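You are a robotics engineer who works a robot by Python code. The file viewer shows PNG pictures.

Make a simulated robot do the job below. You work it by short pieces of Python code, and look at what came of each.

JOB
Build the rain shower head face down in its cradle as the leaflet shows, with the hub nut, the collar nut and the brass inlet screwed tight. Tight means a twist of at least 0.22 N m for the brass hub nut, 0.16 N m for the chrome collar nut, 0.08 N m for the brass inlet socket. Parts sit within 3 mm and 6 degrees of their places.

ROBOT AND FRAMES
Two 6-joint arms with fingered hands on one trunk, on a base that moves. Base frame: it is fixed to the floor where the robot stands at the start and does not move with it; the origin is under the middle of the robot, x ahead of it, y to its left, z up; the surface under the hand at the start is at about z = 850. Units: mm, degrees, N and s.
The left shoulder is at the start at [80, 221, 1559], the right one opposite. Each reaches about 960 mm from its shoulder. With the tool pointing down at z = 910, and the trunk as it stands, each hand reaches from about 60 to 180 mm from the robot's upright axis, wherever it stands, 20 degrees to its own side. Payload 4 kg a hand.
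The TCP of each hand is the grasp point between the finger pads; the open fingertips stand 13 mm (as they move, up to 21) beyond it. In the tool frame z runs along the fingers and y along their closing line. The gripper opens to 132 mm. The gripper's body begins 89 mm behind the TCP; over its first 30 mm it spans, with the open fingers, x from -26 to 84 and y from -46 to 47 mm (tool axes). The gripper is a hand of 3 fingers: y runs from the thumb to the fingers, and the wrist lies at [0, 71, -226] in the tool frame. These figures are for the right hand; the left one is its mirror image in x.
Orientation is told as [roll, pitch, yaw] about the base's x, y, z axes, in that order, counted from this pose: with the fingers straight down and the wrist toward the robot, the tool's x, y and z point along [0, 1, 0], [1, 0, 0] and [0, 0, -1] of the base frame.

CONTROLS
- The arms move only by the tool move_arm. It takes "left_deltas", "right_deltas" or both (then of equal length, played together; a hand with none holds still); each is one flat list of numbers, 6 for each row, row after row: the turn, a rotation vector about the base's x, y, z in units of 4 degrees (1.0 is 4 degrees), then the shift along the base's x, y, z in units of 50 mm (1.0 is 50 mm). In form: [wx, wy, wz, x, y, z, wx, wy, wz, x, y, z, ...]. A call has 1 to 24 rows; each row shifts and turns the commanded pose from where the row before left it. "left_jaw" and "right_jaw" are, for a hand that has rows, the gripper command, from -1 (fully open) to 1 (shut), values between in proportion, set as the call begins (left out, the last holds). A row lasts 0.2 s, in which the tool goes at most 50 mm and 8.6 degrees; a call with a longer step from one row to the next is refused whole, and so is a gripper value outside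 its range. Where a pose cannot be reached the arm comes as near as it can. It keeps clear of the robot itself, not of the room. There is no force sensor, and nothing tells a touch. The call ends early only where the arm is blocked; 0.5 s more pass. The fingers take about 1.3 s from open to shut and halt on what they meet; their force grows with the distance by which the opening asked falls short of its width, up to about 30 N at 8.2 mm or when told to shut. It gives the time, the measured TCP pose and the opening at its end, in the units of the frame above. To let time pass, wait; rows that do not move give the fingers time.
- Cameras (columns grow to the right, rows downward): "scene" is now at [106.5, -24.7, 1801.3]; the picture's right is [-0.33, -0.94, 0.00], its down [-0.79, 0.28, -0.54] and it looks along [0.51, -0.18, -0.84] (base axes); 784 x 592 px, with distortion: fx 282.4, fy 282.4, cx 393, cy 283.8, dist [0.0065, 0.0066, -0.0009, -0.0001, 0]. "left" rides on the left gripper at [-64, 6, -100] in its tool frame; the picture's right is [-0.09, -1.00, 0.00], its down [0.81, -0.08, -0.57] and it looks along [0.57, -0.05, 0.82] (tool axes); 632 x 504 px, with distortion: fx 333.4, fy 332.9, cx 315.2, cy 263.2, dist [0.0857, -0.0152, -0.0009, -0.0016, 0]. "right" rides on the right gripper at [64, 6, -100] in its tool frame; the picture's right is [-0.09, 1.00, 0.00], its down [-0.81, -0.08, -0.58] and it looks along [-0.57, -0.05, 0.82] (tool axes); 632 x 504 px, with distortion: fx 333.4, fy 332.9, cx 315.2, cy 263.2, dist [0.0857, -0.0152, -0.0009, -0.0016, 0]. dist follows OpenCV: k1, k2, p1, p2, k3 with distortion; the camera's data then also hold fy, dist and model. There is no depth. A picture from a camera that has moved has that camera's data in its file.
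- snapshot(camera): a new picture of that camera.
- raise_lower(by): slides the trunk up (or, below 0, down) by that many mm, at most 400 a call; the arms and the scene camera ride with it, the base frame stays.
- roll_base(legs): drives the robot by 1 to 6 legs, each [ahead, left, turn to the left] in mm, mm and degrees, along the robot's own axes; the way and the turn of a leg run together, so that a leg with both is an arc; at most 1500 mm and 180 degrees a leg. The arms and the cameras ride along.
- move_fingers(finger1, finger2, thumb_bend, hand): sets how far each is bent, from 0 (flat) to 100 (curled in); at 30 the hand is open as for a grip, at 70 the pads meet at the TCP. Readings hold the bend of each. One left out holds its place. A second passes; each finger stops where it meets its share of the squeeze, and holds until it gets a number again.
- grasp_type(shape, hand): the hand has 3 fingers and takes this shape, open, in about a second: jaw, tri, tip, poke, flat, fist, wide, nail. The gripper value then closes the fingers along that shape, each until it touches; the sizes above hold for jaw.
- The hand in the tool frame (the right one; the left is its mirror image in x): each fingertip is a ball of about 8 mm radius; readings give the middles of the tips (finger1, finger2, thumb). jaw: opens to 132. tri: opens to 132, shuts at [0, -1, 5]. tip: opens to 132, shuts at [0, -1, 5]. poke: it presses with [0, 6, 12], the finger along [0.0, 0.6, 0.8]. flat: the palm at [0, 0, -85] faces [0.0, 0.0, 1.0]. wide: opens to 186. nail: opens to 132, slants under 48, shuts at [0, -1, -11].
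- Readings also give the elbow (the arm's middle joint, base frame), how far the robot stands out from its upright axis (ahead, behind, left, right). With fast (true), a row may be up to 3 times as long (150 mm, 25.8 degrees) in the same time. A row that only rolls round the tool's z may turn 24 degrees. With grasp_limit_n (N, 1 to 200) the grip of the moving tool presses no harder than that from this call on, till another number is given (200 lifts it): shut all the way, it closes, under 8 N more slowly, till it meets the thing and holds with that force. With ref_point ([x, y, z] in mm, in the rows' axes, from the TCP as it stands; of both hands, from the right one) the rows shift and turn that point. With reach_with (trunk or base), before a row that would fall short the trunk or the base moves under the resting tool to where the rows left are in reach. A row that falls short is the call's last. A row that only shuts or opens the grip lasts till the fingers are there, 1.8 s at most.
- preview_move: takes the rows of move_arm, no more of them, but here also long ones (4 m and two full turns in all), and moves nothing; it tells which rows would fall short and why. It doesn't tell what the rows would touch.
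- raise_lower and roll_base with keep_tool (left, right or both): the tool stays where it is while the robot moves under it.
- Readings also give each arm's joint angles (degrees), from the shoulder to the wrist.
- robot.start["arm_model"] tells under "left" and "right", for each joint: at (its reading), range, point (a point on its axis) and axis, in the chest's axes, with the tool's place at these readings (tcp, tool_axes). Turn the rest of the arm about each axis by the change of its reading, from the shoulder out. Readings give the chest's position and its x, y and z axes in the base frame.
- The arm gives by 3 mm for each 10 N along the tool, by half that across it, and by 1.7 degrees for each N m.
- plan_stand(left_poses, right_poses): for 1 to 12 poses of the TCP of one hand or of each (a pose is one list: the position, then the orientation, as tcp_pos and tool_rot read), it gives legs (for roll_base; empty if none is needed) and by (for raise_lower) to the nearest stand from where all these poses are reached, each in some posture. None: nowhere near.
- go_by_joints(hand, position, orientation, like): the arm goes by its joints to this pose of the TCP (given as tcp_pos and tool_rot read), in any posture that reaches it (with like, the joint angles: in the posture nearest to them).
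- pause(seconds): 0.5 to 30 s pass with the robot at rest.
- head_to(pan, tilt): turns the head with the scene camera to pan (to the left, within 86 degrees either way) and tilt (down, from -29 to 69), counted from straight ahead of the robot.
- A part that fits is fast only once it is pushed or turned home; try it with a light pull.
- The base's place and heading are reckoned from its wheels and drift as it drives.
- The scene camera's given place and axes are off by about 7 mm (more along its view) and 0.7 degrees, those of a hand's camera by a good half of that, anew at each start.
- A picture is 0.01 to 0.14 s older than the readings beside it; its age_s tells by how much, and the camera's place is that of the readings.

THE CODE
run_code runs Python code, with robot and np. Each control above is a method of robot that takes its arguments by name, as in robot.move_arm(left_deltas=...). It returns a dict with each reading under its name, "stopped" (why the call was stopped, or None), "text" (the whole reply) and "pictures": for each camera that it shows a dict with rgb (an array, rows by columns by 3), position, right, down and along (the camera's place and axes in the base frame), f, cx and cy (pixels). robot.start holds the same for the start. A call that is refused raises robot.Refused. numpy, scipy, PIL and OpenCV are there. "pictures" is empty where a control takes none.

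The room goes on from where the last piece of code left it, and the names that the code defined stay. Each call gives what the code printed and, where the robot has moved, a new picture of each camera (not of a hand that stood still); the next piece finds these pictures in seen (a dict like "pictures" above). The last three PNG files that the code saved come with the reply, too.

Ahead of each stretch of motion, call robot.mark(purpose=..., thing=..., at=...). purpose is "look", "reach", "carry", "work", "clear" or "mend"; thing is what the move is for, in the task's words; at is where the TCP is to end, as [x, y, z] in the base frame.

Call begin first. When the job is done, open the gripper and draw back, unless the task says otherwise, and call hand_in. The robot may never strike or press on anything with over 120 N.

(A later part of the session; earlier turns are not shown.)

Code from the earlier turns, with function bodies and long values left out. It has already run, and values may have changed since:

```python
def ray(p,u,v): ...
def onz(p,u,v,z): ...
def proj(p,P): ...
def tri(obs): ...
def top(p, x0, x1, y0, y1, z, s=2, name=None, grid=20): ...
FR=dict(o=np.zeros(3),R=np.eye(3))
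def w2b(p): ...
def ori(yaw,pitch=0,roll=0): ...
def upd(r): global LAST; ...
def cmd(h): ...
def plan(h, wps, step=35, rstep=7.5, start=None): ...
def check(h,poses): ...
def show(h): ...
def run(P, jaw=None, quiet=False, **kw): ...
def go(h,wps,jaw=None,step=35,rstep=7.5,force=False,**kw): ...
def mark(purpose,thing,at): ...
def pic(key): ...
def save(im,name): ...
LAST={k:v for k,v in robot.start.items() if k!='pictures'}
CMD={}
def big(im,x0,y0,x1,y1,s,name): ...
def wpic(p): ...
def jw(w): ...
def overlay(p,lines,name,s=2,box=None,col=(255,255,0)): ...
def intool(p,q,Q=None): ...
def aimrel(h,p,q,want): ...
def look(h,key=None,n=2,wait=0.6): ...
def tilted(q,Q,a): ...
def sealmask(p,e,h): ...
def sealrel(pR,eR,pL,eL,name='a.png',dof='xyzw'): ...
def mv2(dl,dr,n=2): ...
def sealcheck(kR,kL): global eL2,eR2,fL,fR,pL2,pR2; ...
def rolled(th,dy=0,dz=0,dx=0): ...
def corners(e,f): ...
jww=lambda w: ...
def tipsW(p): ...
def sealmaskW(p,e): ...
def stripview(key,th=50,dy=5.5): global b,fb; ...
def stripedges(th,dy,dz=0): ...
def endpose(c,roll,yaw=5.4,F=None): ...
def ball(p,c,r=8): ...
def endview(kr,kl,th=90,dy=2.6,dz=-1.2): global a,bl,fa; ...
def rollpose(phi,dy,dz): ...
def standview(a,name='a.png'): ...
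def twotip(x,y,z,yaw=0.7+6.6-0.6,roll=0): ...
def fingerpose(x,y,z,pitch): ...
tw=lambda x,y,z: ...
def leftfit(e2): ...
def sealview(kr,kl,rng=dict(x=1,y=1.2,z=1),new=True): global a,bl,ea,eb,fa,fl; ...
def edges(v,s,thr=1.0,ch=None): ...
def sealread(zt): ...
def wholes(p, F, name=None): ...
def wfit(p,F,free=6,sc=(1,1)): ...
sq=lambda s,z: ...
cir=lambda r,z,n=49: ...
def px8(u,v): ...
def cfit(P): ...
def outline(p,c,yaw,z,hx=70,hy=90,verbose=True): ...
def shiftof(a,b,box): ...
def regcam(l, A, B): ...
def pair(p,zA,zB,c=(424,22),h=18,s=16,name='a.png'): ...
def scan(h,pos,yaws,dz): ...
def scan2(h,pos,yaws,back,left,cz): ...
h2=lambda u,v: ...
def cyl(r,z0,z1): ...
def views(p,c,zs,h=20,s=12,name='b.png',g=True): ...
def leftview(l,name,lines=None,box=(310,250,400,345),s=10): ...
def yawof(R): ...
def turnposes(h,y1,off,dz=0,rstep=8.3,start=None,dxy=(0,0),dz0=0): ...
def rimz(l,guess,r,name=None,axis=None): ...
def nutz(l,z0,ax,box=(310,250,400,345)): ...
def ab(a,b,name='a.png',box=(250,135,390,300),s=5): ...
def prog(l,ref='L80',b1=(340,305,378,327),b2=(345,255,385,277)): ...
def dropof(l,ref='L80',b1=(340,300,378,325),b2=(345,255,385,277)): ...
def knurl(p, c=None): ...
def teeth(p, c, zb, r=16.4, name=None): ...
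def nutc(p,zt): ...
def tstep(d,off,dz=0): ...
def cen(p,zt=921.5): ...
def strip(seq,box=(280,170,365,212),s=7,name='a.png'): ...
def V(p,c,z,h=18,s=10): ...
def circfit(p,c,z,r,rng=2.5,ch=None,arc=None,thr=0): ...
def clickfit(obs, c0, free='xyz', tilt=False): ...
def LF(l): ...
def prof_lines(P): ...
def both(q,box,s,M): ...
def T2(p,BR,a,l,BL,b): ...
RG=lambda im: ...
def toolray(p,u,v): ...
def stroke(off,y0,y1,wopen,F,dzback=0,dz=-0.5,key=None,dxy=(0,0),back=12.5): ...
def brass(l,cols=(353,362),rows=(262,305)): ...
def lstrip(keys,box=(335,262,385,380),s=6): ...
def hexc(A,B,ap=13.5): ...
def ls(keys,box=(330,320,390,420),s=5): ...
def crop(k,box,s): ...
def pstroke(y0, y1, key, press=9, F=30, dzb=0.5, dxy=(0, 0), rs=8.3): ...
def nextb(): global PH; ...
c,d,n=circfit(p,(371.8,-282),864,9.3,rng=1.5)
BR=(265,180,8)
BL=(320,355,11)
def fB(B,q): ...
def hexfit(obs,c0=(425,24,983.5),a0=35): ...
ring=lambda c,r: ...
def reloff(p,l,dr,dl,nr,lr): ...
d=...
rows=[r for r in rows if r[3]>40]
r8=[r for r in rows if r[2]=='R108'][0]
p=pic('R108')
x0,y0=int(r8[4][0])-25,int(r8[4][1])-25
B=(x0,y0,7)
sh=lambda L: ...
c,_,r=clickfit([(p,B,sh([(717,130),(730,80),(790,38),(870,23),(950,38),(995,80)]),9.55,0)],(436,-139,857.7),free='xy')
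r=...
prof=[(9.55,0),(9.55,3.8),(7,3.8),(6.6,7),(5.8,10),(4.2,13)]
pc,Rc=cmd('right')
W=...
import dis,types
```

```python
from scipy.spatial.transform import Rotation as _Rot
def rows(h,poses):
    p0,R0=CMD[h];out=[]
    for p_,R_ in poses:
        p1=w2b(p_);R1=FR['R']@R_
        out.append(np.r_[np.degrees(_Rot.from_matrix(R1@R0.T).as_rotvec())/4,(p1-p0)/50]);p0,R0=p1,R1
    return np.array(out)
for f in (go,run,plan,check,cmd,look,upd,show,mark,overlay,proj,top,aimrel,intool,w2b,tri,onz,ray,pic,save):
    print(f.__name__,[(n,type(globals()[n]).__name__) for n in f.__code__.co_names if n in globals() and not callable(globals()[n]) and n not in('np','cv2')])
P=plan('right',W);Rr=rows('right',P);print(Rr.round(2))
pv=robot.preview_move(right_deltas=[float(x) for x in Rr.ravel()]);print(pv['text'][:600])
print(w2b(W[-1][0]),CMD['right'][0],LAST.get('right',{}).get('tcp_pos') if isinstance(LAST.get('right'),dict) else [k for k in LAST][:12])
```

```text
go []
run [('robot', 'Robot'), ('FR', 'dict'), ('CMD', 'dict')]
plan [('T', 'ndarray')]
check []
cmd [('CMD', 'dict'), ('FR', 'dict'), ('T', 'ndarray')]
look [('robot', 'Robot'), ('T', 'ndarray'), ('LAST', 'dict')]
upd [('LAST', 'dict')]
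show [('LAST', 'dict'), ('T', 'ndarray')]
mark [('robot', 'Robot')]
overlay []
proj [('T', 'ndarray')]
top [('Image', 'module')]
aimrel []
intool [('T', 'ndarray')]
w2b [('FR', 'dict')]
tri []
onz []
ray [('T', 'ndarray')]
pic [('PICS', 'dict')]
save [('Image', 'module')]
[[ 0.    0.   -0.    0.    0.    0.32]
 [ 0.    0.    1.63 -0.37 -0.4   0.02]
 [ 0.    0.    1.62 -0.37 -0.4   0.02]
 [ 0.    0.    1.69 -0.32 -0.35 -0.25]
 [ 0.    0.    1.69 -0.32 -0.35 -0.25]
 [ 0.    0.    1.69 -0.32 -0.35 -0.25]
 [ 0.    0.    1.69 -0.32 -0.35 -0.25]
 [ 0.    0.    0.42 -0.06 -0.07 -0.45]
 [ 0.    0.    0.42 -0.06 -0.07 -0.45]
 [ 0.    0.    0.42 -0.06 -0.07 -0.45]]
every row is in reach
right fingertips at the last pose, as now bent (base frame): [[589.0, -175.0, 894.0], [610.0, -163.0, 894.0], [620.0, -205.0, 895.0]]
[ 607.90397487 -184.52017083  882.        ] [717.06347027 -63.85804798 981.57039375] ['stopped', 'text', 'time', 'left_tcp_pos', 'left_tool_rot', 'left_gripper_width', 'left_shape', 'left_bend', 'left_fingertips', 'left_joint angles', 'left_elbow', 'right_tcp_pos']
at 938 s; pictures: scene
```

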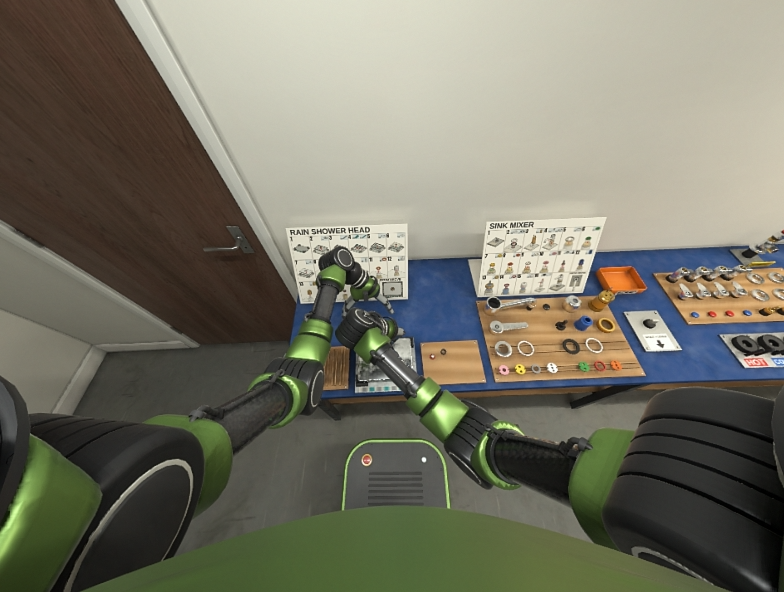

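```python
mark('reach','red filter',[435,-138,884])
go('right',W,jaw=jw(30))
p=look('right','R151')
views(p,(437,-138),[861.9,857.7],h=20,s=15,name='b.png')
redch=lambda im:im[...,0]-1.3*im[...,1]
c,d,n=circfit(p,(437,-138),861.9,9.55,ch=redch);print(c,d,n,intool(p,c))
```

```text
right t 940.7 tcp [ 436.  -139.9  883.7] rpy [ -0.3  -0.2 164.9] err [ 1.5 -1.9  1.7] [ 0.3  0.1 -0.1] w 30.9 bend [66.0, 66.0, 48.0] stop None
right cam-tcp [ 436.  -140.1  882.3] [ -0.3  -0.2 164.9] err [ 1.5 -2.1  0.3] [ 0.3  0.1 -0.1] tips [[11.6, 22.8, -11.2], [-12.8, 23.8, -11.1], [-0.1, -25.3, -12.5]]
[ 435.44171899 -138.73886357  861.9       ] 17.34 32 [-1.12549816  0.81841538 20.38193029]
at 941 s; pictures: scene, right, b.png
```

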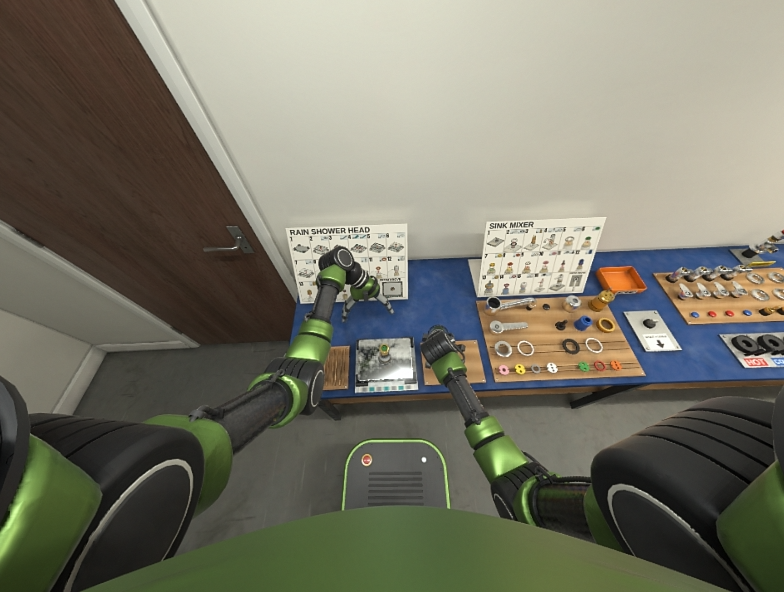

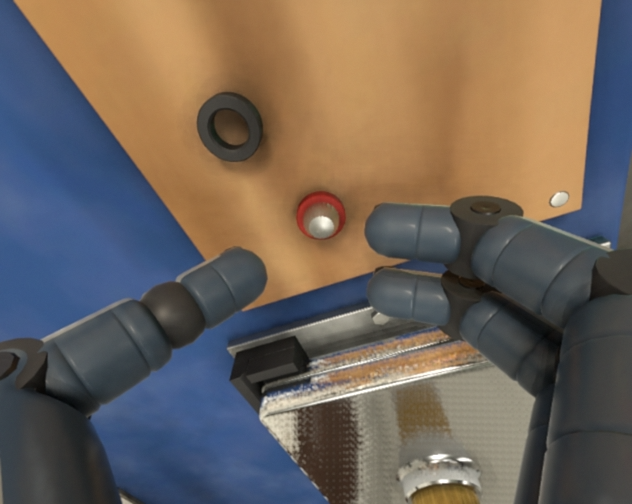

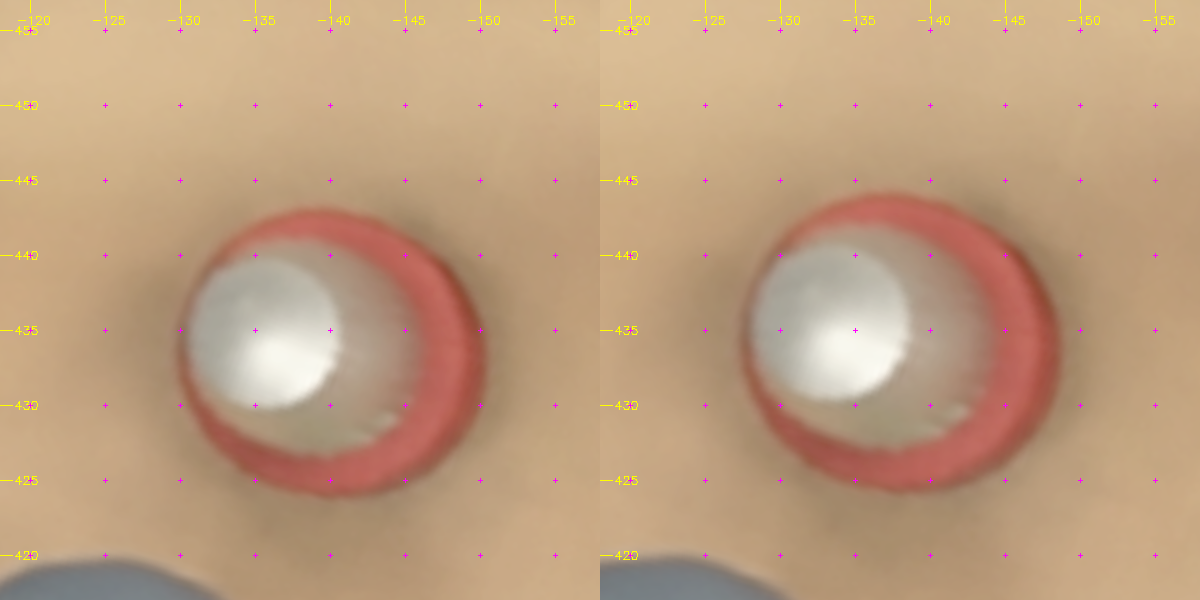

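```python
p=pic('R151')
c,d,n=circfit(p,(433.7,-139.5),861.9,9.55,rng=1.0,ch=redch);print(c,d,n)
tgt=aimrel('right',p,np.array([433.7,-139.5,860.0]),(0.3,0.8,-2.0));print(tgt,cmd('right')[0])
pc,Rc=cmd('right')
mark('reach','red filter',tgt.round().tolist())
go('right',[(np.array([tgt[0],tgt[1],tgt[2]+14]),Rc,10,7.5),(tgt,Rc,4,7.5)])
p=look('right','R152')
views(p,(435,-139),[861.9,857.7],h=20,s=15,name='b.png')
```

```text
[ 433.45783159 -139.9353714   861.9       ] 19.13 47
[ 433.07169412 -137.26375799  857.724951  ] [ 434.5 -138.   882. ]
right t 942.9 tcp [ 435.8 -138.8  859.3] rpy [ -0.2  -0.2 164.8] err [ 2.7 -1.5  1.6] [ 0.2  0.1 -0.2] w 30.9 bend [66.0, 66.0, 48.0] stop None
right cam-tcp [ 436.3 -138.5  857.9] [-2.000e-01 -1.000e-01  1.648e+02] err [ 3.2 -1.2  0.1] [ 0.2  0.1 -0.2] tips [[11.6, 22.8, -11.2], [-12.8, 23.8, -11.1], [-0.1, -25.3, -12.5]]
at 944 s; pictures: scene, right, b.png
```

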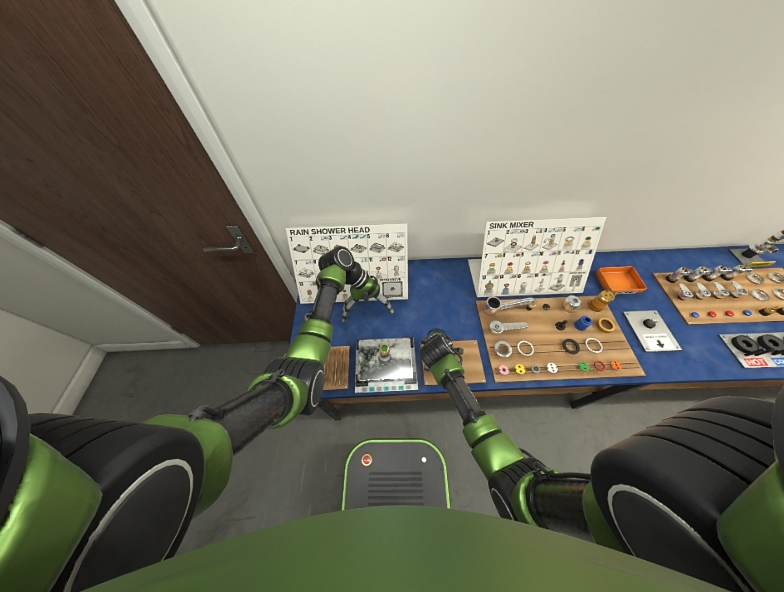

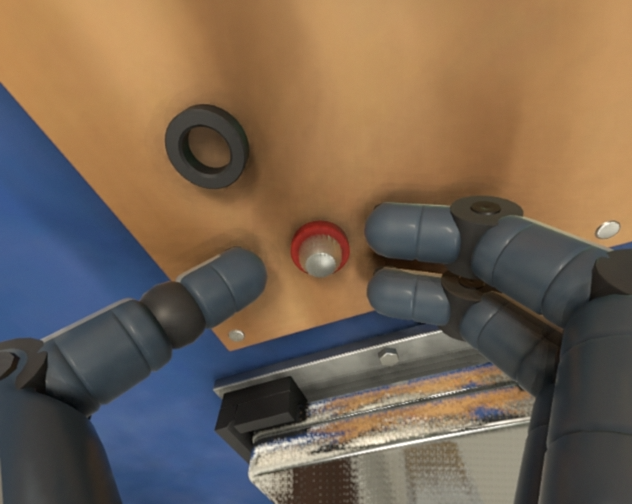

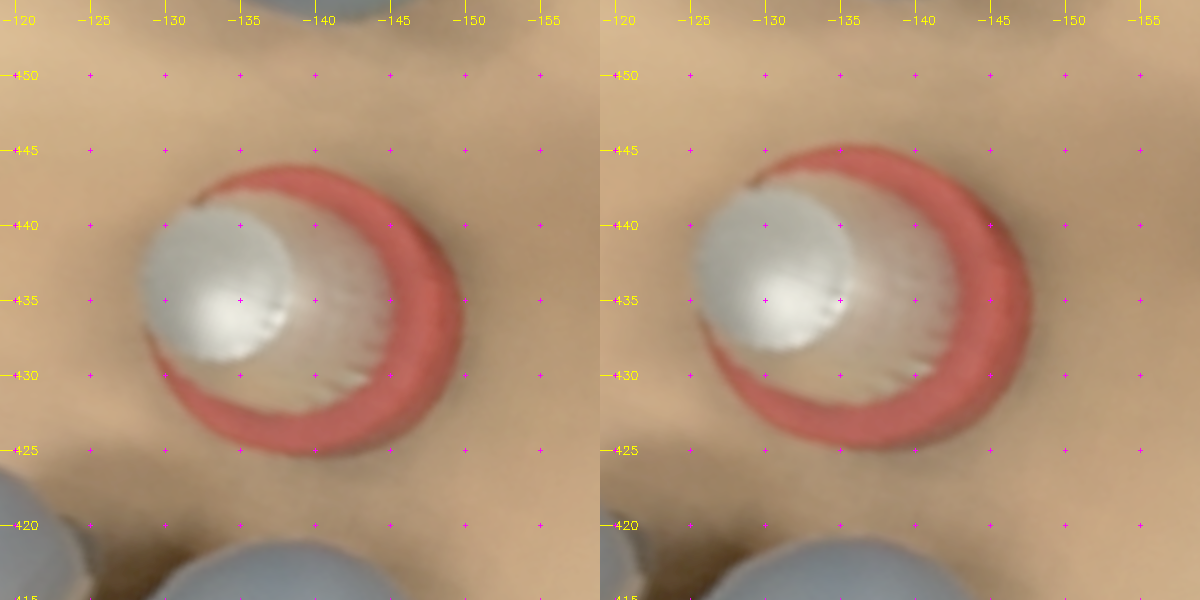

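```python
pc,Rc=cmd('right')
mark('reach','red filter',[436,-138,858])
run({'right':[(pc,Rc)]},{'right':1},grasp_limit_n=5)
p0=look('right','R153',wait=0)
mark('carry','red filter',[436,-138,863])
go('right',[(pc+[0,0,5],Rc,5,7.5)])
p=look('right','R154')
save(np.hstack([crop(k,(275,205,365,295),6) for k in ('R152','R153','R154')]),'a.png')
```

```text
right t 945.1 tcp [ 435.8 -138.7  859.8] rpy [ -0.2  -0.2 164.8] err [ 2.8 -1.5  2.1] [ 0.2  0.1 -0.2] w 8.6 bend [73.0, 73.0, 53.0] stop None
right cam-tcp [ 436.3 -138.5  858.2] [-1.000e-01 -1.000e-01  1.647e+02] err [ 3.2 -1.2  0.4] [ 0.2  0.1 -0.3] tips [[11.7, 10.8, -11.7], [-11.9, 10.1, -10.9], [0.2, -13.7, -13.7]]
right t 945.8 tcp [ 436.6 -137.5  863.6] rpy [-3.000e-01 -1.000e-01  1.648e+02] err [ 3.5 -0.2  0.9] [ 0.3  0.  -0.2] w 8.0 bend [73.0, 73.0, 53.0] stop None
right cam-tcp [ 435.8 -138.4  863. ] [ -0.2  -0.2 164.7] err [ 2.7 -1.2  0.2] [ 0.3  0.1 -0.3] tips [[11.4, 10.2, -10.9], [-11.9, 10.1, -10.9], [0.2, -13.7, -13.7]]
at 946 s; pictures: scene, right, a.png
```

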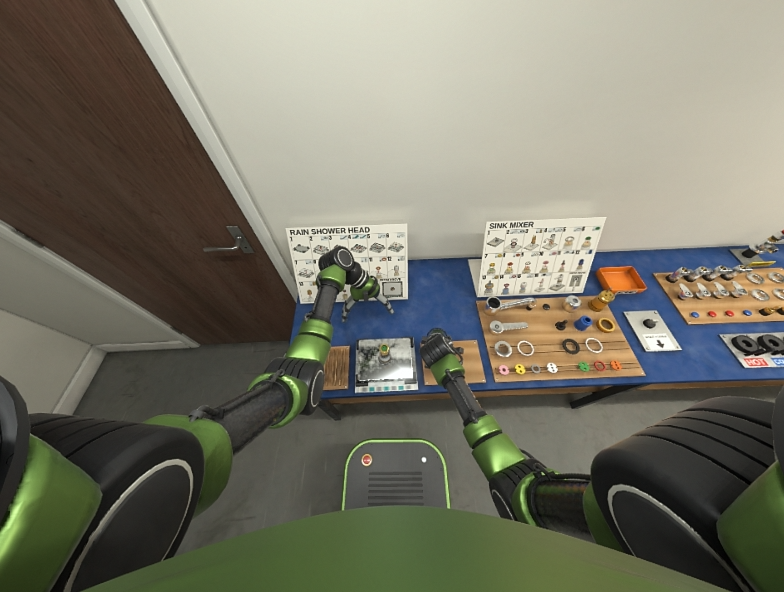

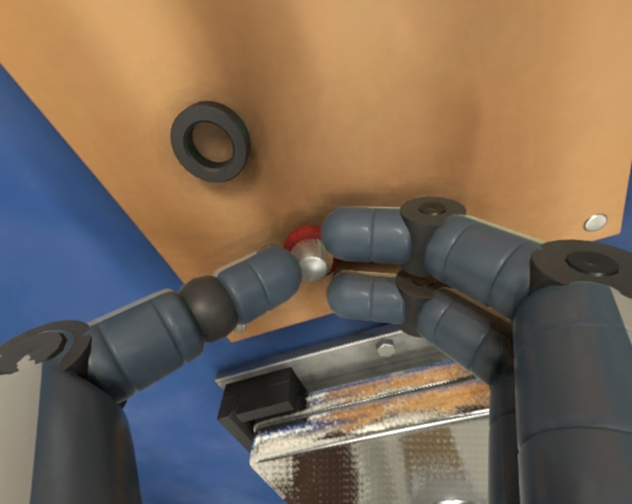

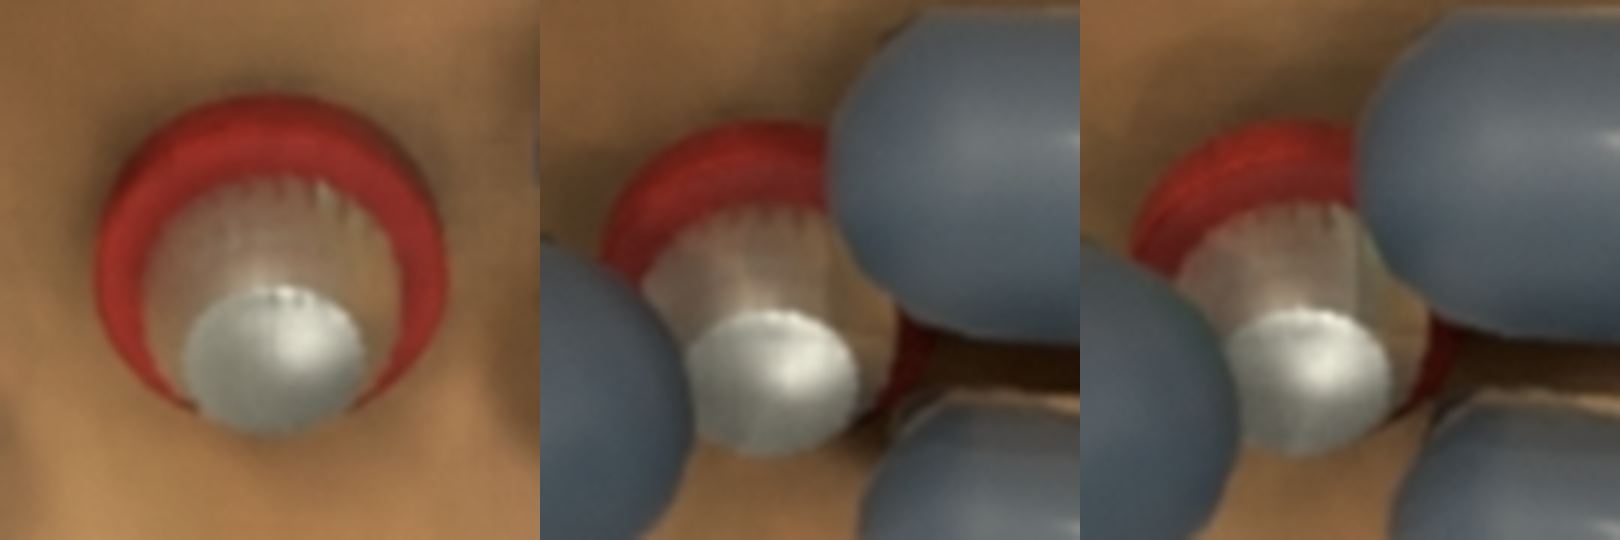

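```python
p0=pic('R153');Xf=onz(p0,312.9,268.3,869.5);of=intool(p0,Xf);print(of)
pc,Rc=cmd('right')
R1=ori(120)
# the disc (in tool 0.5,0.8) was centred at commanded (422.4,24.3)
q=np.array([422.4,24.3,991.5])+R1@np.array([0.5-of[0],0.8-of[1],0]);print(q)
mark('carry','red filter',q.round().tolist())
W=[(pc+[0,0,20],Rc,8,7.5),(np.array([431,-125,945.]),ori(158),22,7.5),(np.array([425,-45,1003.]),ori(130),22,6),(q+[0,-10,9],ori(121),18,6),(q,R1,7,7.5)]
check('right',plan('right',W))
go('right',W)
p=look('right','R155');l=look('left','L125',n=3,wait=0)
big(l['rgb'],320,355,405,440,11,'a.png');big(p['rgb'],265,180,375,310,8,'b.png')
```

```text
[ -0.70589224  -0.45335832 -11.34763763]
[420.72898753  24.78249403 991.5       ]
right rows 17 min margin 10 max joint step 7 end q [-46, 8, 88, -40, -105, -83] 
right t 950.3 tcp [424.4  24.6 991.2] rpy [1.0e-01 0.0e+00 1.2e+02] err [ 3.7 -0.2 -0.3] [-0.   0.1  0. ] w 6.4 bend [74.0, 74.0, 54.0] stop None
right cam-tcp [423.7  23.2 992. ] [ 1.000e-01 -1.000e-01  1.199e+02] err [ 2.9 -1.6  0.5] [ 0.   0.1 -0.1] tips [[11.4, 10.2, -10.9], [-11.9, 10.1, -10.9], [0.1, -13.8, -12.3]]
left cam-tcp [544.   77.2 977.3] [14.8 -1.8 96.8] err [-4.  -0.8  5.3] [-0.  -0.1  0. ] tips [[-12.5, 78.0, 2.9], [12.0, 78.1, 3.4], [-0.4, -78.2, 2.1]]
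at 951 s; pictures: scene, right, a.png, b.png
```

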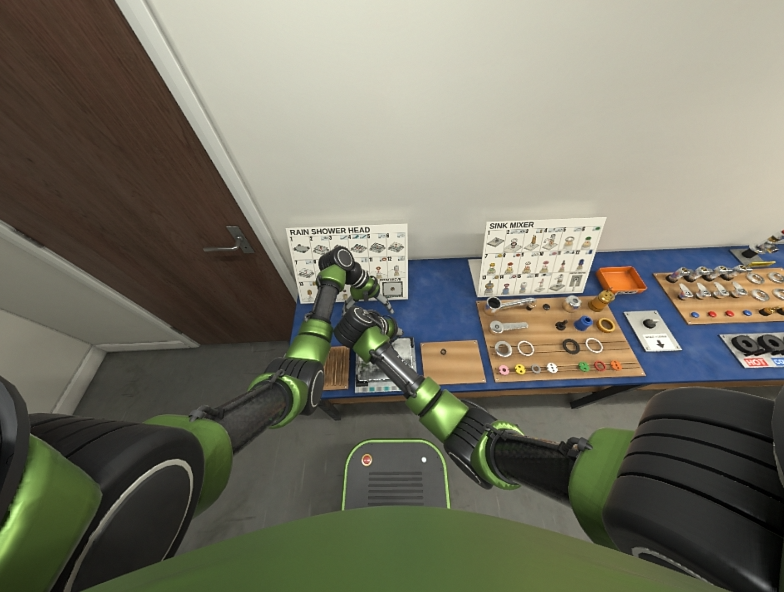

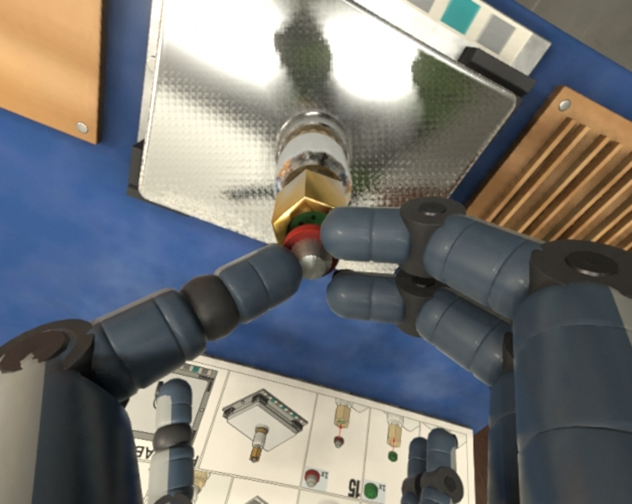

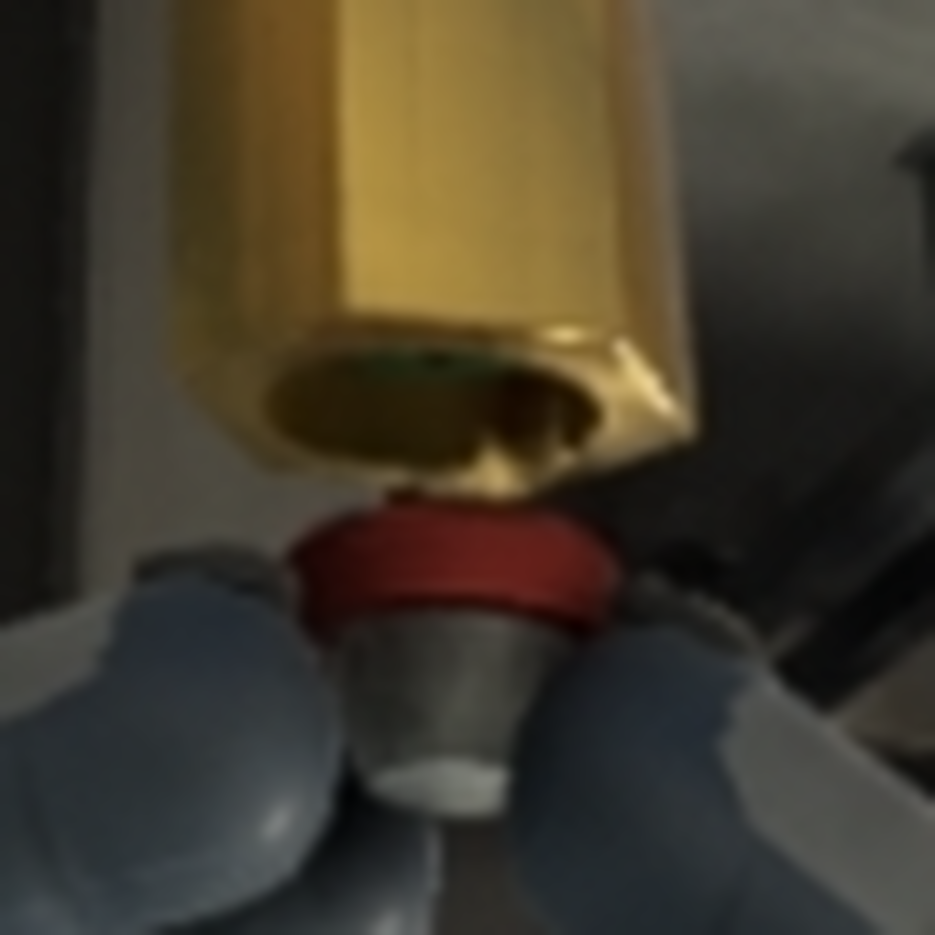

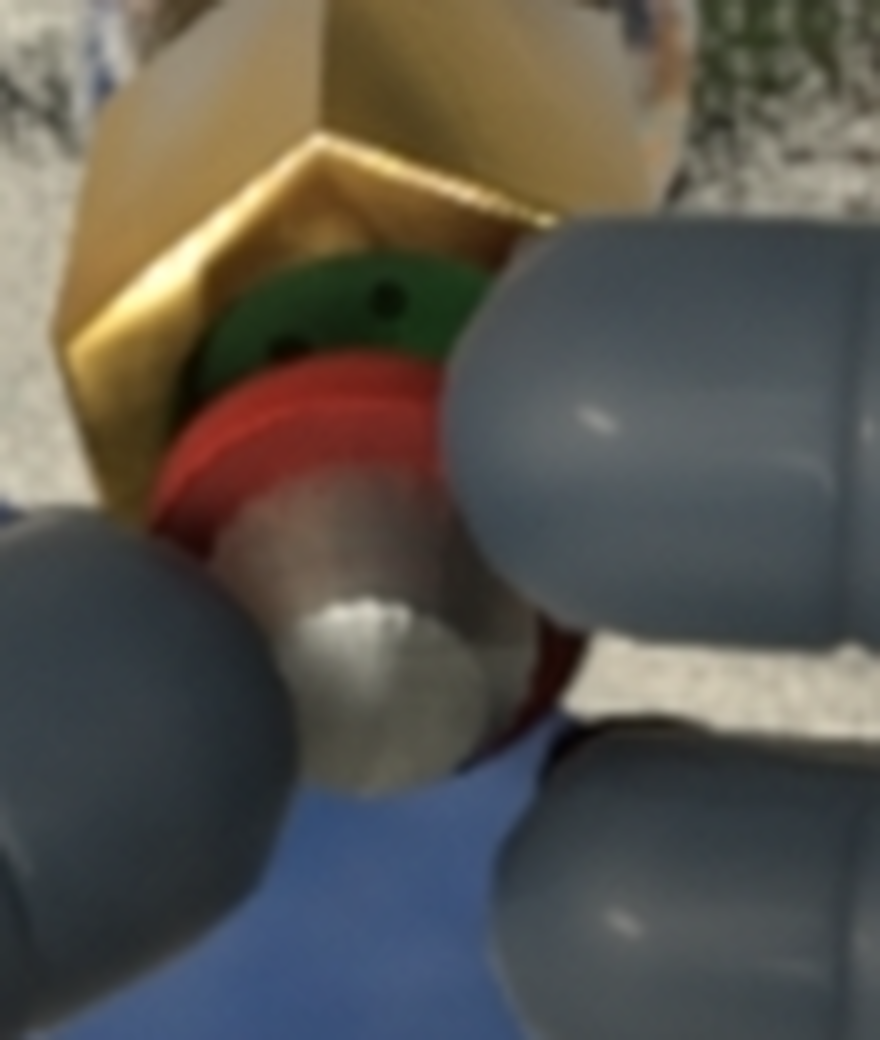

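```python
p=pic('R155');l=LF(pic('L125'))
def inletc(p,l,nr,lr):
    N,_=T2(p,BR,nr,l,BL,(530,492));Lc,_=T2(p,BR,lr,l,BL,(692,432));return N,Lc
# centre of the bore relative to the two corners, from the picture with the whole top in view
pp=pic('R150');ll=LF(pic('L124'))
C0,r0=T2(pp,BR,(411,538),ll,BL,(433,412));N0,L0=inletc(pp,ll,(349,218),(72,447));print(C0,r0)
kk=C0-(N0+L0)/2
N,Lc=inletc(p,l,(322,138),(68,358));Ci=(N+Lc)/2+kk;print('bore',Ci)
Dt,r=T2(p,BR,(375,697),l,BL,(447,788));print('dome top',Dt,r)
cb,t,r=clickfit([(p,BR,[(150,520),(185,435),(260,372),(360,350),(440,362)],9.55,0),(l,BL,[(290,555),(340,515),(450,497),(560,515),(622,568)],9.55,0),(p,BR,[(375,697)],0,11.8),(l,BL,[(447,788)],0,11.8)],Dt-[0,0,11.8],tilt=True);print(cb,t,r)
print(cb-Ci,Dt-Ci)
```

```text
[424.93068854  23.8809468  983.5591813 ] [[-0.6, -0.1], [-0.3, 0.0]]
bore [424.20017916  23.09895936 983.31242255]
dome top [ 424.27056229   22.97856102 1003.00770028] [[1.2, 0.1], [0.7, -0.0]]
[425.32  22.78 991.13] [ 0.2 -3.9] [-0.1  0.2  0.4 -0.1 -0.5  0.2 -0.5  0.5  0.2 -0.   0.2  0.3  1.2 -0.3
  0.  -0.1]
[ 1.11982084 -0.31895936  7.81757745] [ 0.07038313 -0.12039835 19.69527774]
at 951 s; pictures: none, as the robot has not moved
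```

```python
pc,Rc=cmd('right')
q=pc+[-0.4,0.8,-5.8]
mark('carry','red filter',q.round().tolist())
go('right',[(q,Rc,2,7.5)])
p=look('right','R156');l=look('left','L126',n=3,wait=0)
big(l['rgb'],320,355,405,440,11,'a.png');big(p['rgb'],265,180,375,310,8,'b.png')
```

```text
right t 951.9 tcp [424.3  24.9 987. ] rpy [1.0e-01 0.0e+00 1.2e+02] err [ 3.9 -0.7  1.3] [-0.   0.1  0. ] w 6.0 bend [73.0, 74.0, 54.0] stop None
right cam-tcp [424.9  23.7 987.4] [ 1.000e-01 -1.000e-01  1.198e+02] err [ 4.6 -1.9  1.7] [ 0.1  0.1 -0.2] tips [[12.0, 10.4, -9.4], [-11.9, 10.1, -10.9], [-0.2, -13.0, -11.7]]
left cam-tcp [544.   77.2 977.3] [14.8 -1.8 96.8] err [-4.  -0.8  5.3] [-0.  -0.1  0. ] tips [[-12.5, 78.0, 2.9], [12.0, 78.1, 3.4], [-0.4, -78.2, 2.1]]
at 952 s; pictures: scene, right, a.png, b.png
```

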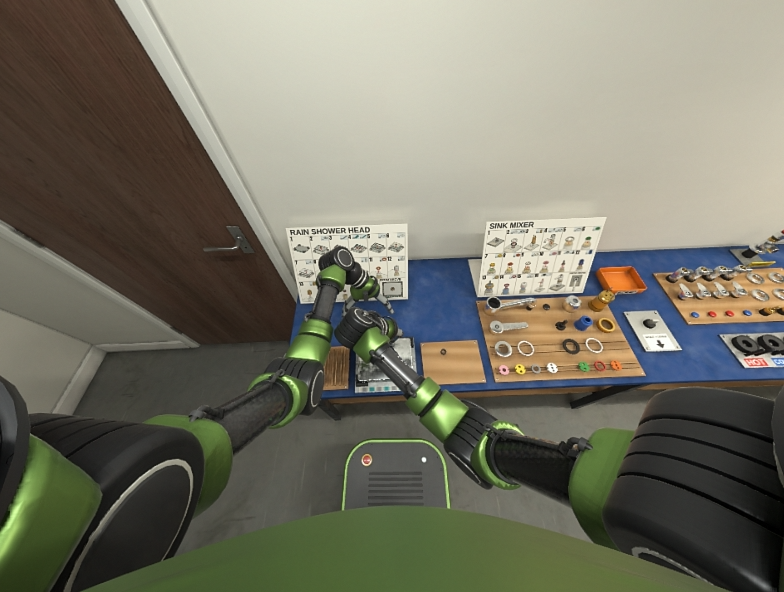

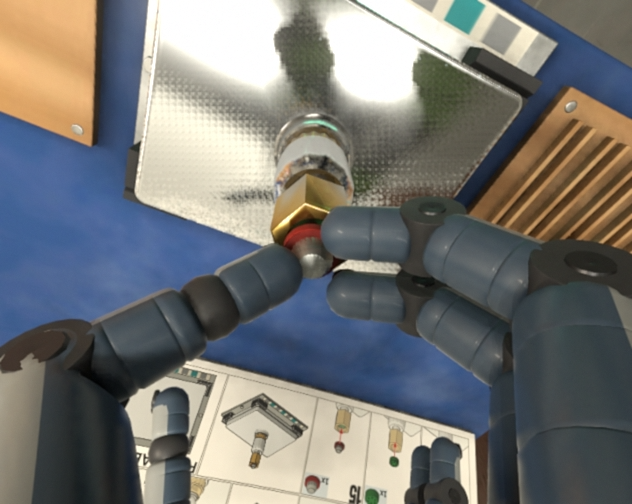

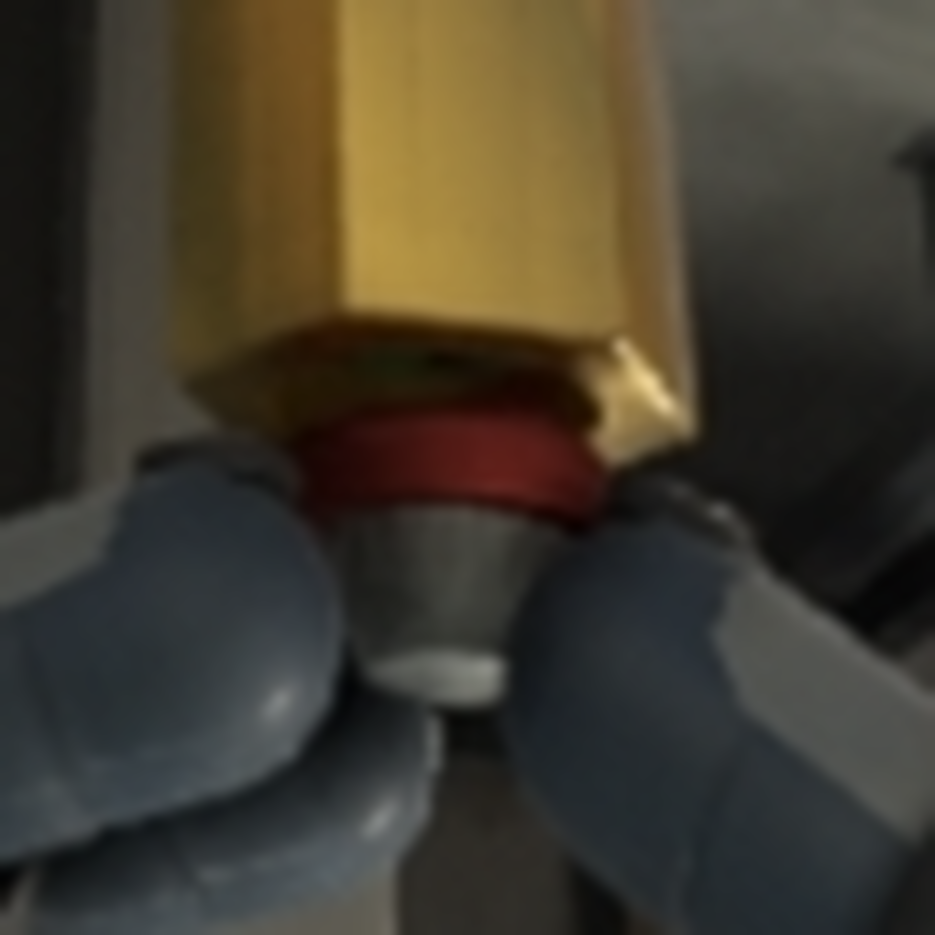

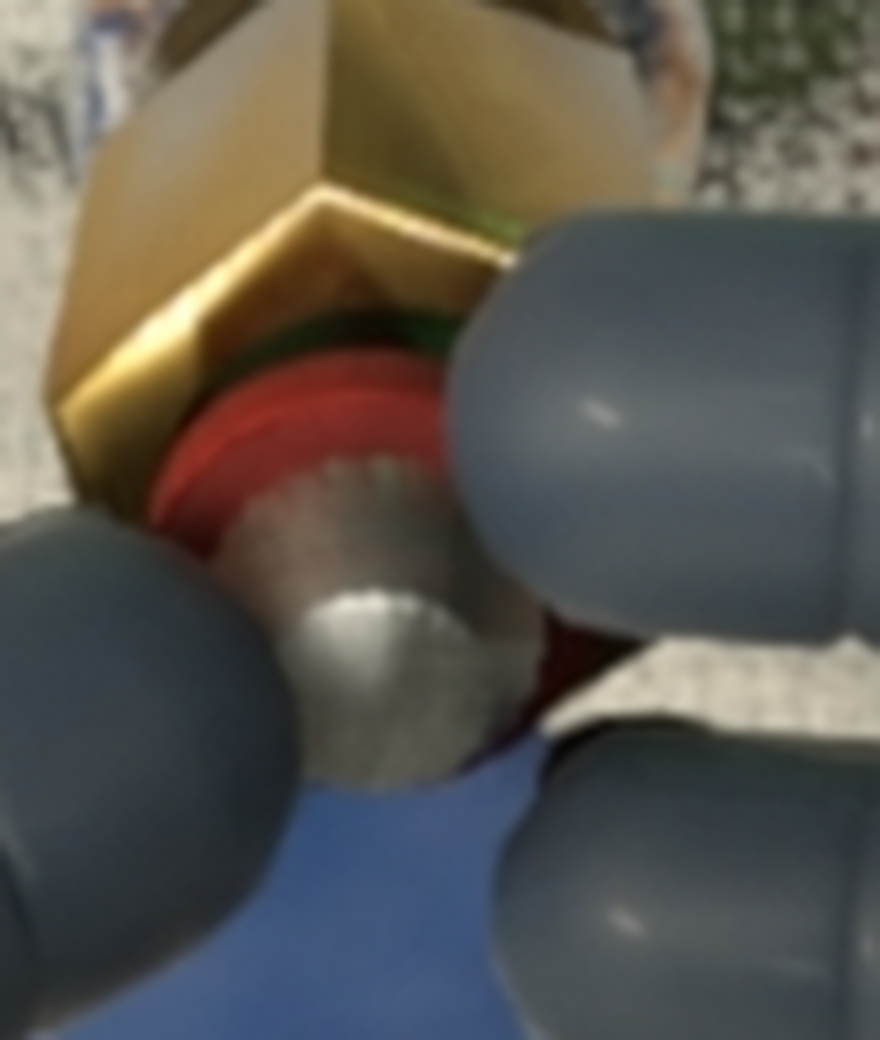

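```python
p=pic('R156');l=LF(pic('L126'))
N,Lc=inletc(p,l,(323,192),(57,414));Ci=(N+Lc)/2+kk;print('bore',Ci)
Dt,r=T2(p,BR,(381,688),l,BL,(441,678));print('dome top',Dt,r)
cb,t,r=clickfit([(p,BR,[(150,510),(185,430),(260,368),(360,346),(440,357)],9.55,0),(l,BL,[(292,450),(340,418),(450,398),(555,415),(612,470)],9.55,0),(p,BR,[(381,688)],0,11.8),(l,BL,[(441,678)],0,11.8)],Dt-[0,0,11.8],tilt=True);print(cb,t,r)
print(cb-Ci,Dt-Ci)
print(cmd('right')[0])
```

```text
bore [425.41722197  23.64473132 983.71121782]
dome top [425.39167405  23.57774544 997.8335863 ] [[1.0, 0.1], [0.5, -0.0]]
[426.75  23.25 986.06] [-0.3 -6. ] [-0.1  0.3  0.4 -0.2 -0.4 -0.  -1.   0.5  0.4 -0.1  0.   0.1  1.  -0.1
 -0.  -0.1]
[ 1.33277803 -0.39473132  2.34878218] [-0.02554792 -0.06698588 14.12236849]
[420.32898753  25.58249403 985.7       ]
at 952 s; pictures: none, as the robot has not moved
```

```python
pc,Rc=cmd('right')
q=pc+[-1.1,0.4,-0.6]
mark('carry','red filter',q.round().tolist())
go('right',[(q,Rc,2,7.5)])
p=look('right','R157');l=look('left','L127',n=3,wait=0)
big(l['rgb'],320,355,405,440,11,'a.png');big(p['rgb'],265,180,375,310,8,'b.png')
print(shiftof(pic('L126'),l,(352,402,368,420)),shiftof(pic('L126'),l,(345,360,380,383)),shiftof(pic('R156'),p,(290,195,325,216)),shiftof(pic('R156'),p,(300,250,325,278)))
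```

```text
right t 953.0 tcp [421.7  25.  987.2] rpy [1.0e-01 0.0e+00 1.2e+02] err [ 2.4 -1.   2.1] [-0.   0.1  0. ] w 6.0 bend [73.0, 74.0, 54.0] stop None
right cam-tcp [421.5  25.1 986.1] [ 1.000e-01 -1.000e-01  1.198e+02] err [ 2.3 -0.8  1. ] [ 0.1  0.1 -0.2] tips [[12.0, 10.4, -9.4], [-11.9, 10.1, -10.9], [-0.2, -13.0, -11.7]]
left cam-tcp [544.   77.3 977.3] [14.8 -1.8 96.8] err [-4.  -0.7  5.3] [-0.  -0.1  0. ] tips [[-12.5, 78.0, 2.9], [12.0, 78.1, 3.4], [-0.4, -78.2, 2.1]]
(array([-1.66, -0.61], dtype=float32), 0.969) (array([-0.1 , -0.29], dtype=float32), 0.98) (array([-3.75,  5.33], dtype=float32), 0.951) (array([-0.01,  0.  ], dtype=float32), 0.998)
at 954 s; pictures: scene, a.png, b.png
```

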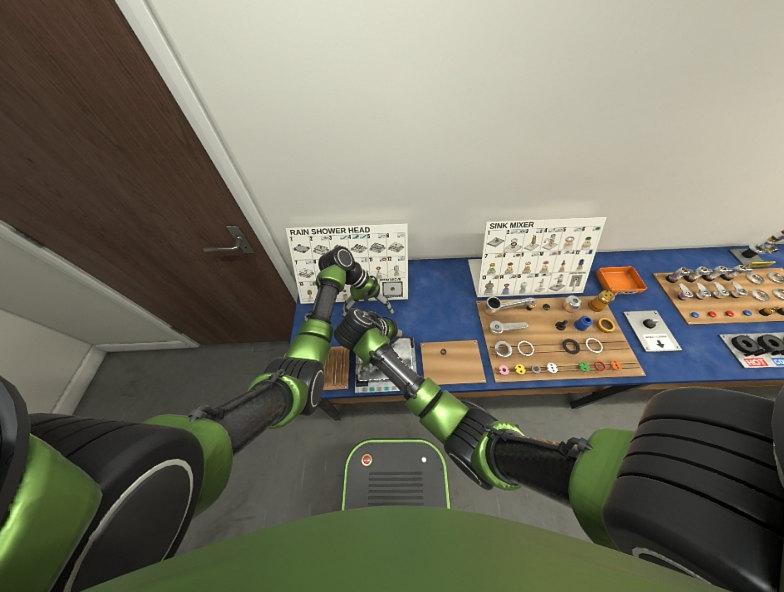

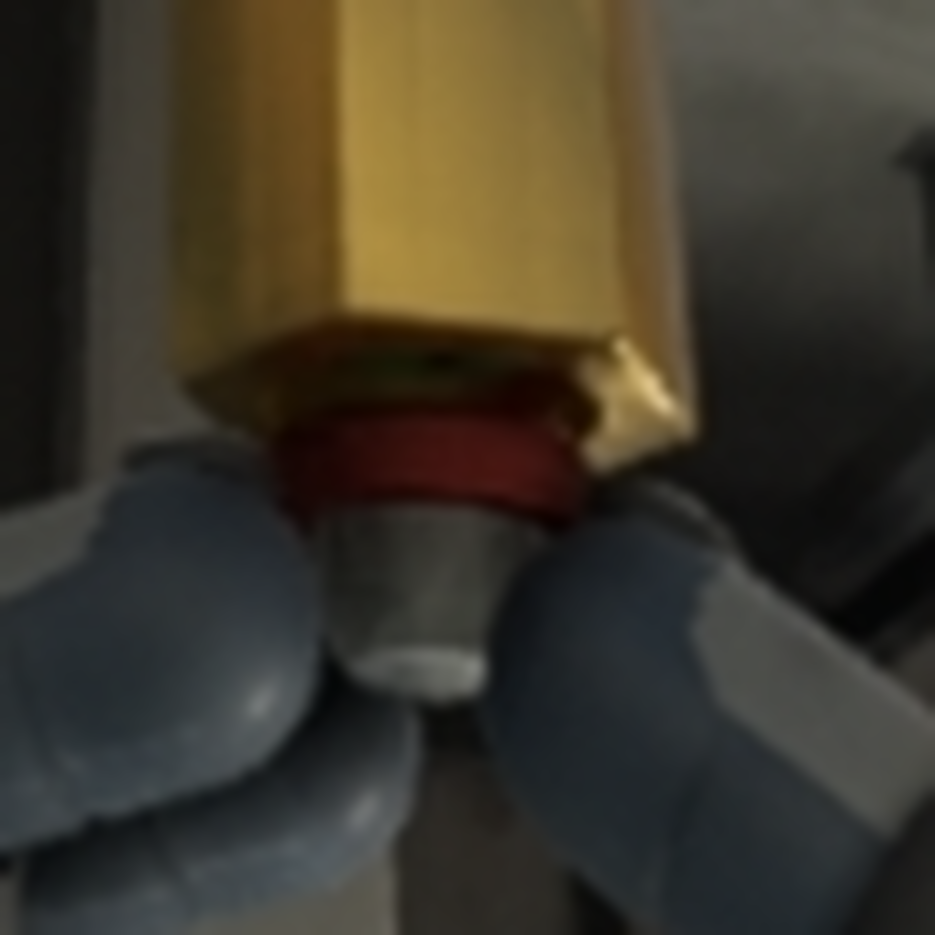

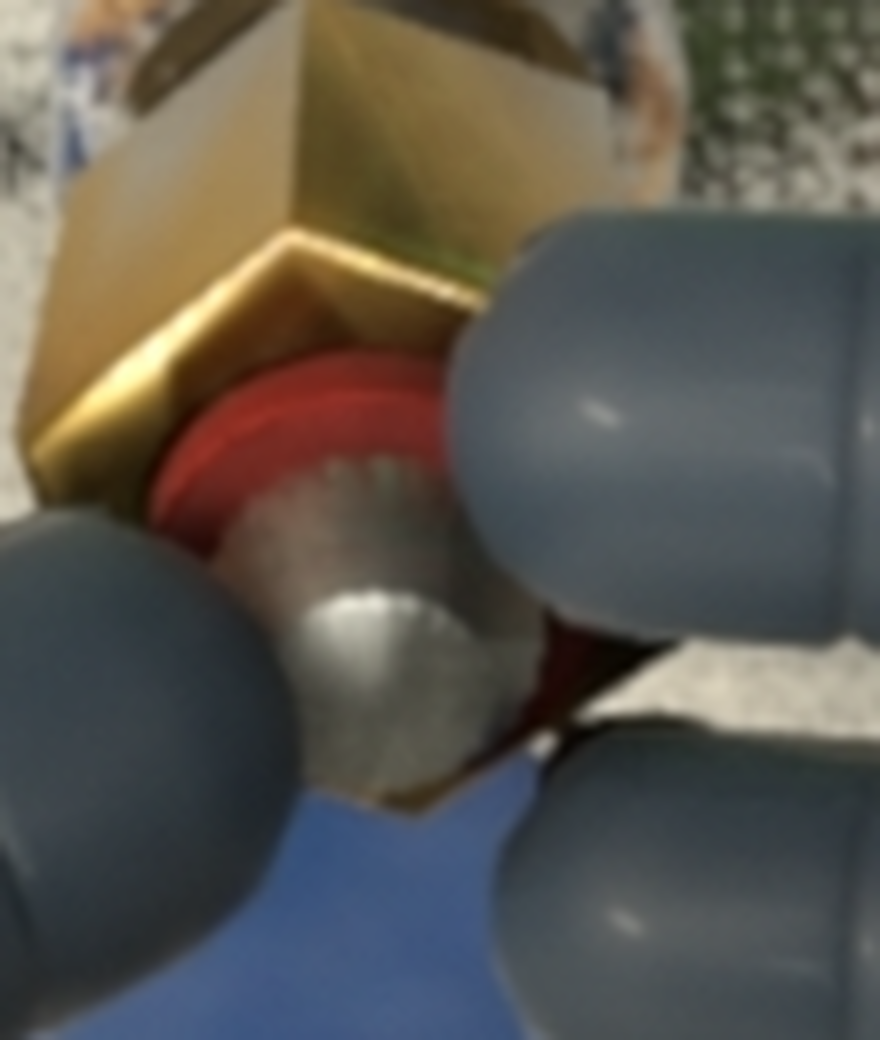

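```python
p=pic('R157');l=LF(pic('L127'))
N,Lc=inletc(p,l,(293,235),(27,457));Ci=(N+Lc)/2+kk
Dt,r=T2(p,BR,(381,688),l,BL,(423,673));print('dome top',Dt-Ci,r)
cb,t,r=clickfit([(p,BR,[(150,510),(185,430),(260,368),(360,346),(440,357)],9.55,0),(l,BL,[(272,450),(322,420),(430,403),(535,420),(592,472)],9.55,0),(p,BR,[(381,688)],0,11.8),(l,BL,[(423,673)],0,11.8)],Dt-[0,0,11.8],tilt=True);print(t,r)
print(cb-Ci)
```

```text
dome top [-2.15098189  0.35702585 13.48441072] [[-1.2, -0.1], [-0.6, 0.0]]
[-0.4 -7.3] [-0.8 -0.2  0.2  0.   0.  -0.5 -1.1  0.6  0.8  1.2 -0.5 -0.  -1.   0.1
 -0.  -0.1]
[-0.75024446  0.4989387   1.84218061]
at 954 s; pictures: none, as the robot has not moved
```

```python
pc,Rc=cmd('right')
q=pc+[0.55,-0.1,0]
mark('carry','red filter',(q+[0,0,-3]).round().tolist())
run({'right':[(q,Rc),(q+[0,0,-0.5],Rc),(q+[0,0,-1.5],Rc),(q+[0,0,-2.7],Rc)]})
p=look('right','R158');l=look('left','L128',n=3,wait=0)
big(l['rgb'],320,355,405,440,11,'a.png');big(p['rgb'],265,180,375,310,8,'b.png')
print(shiftof(pic('L127'),l,(350,402,366,420)),shiftof(pic('L127'),l,(345,360,380,383)),shiftof(pic('R157'),p,(285,200,320,220)),shiftof(pic('R157'),p,(300,250,325,278)))
```

```text
right t 954.5 tcp [423.5  26.4 985. ] rpy [1.0e-01 0.0e+00 1.2e+02] err [3.8 0.5 2.6] [-0.   0.1  0. ] w 6.0 bend [73.0, 74.0, 54.0] stop None
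right cam-tcp [422.8  23.8 984.4] [  0.2  -0.  119.8] err [ 3.  -2.1  2. ] [-0.   0.2 -0.2] tips [[12.0, 10.4, -9.4], [-11.9, 10.1, -10.9], [-0.2, -13.0, -11.7]]
left cam-tcp [544.   77.3 977.3] [14.8 -1.8 96.8] err [-4.  -0.7  5.3] [-0.  -0.1  0. ] tips [[-12.5, 78.0, 2.9], [12.0, 78.1, 3.4], [-0.4, -78.2, 2.1]]
(array([-1.02, -5.12], dtype=float32), 0.966) (array([0.09, 0.04], dtype=float32), 0.997) (array([-1.52,  0.31], dtype=float32), 0.972) (array([0.03, 0.09], dtype=float32), 0.996)
at 955 s; pictures: scene, a.png, b.png
```

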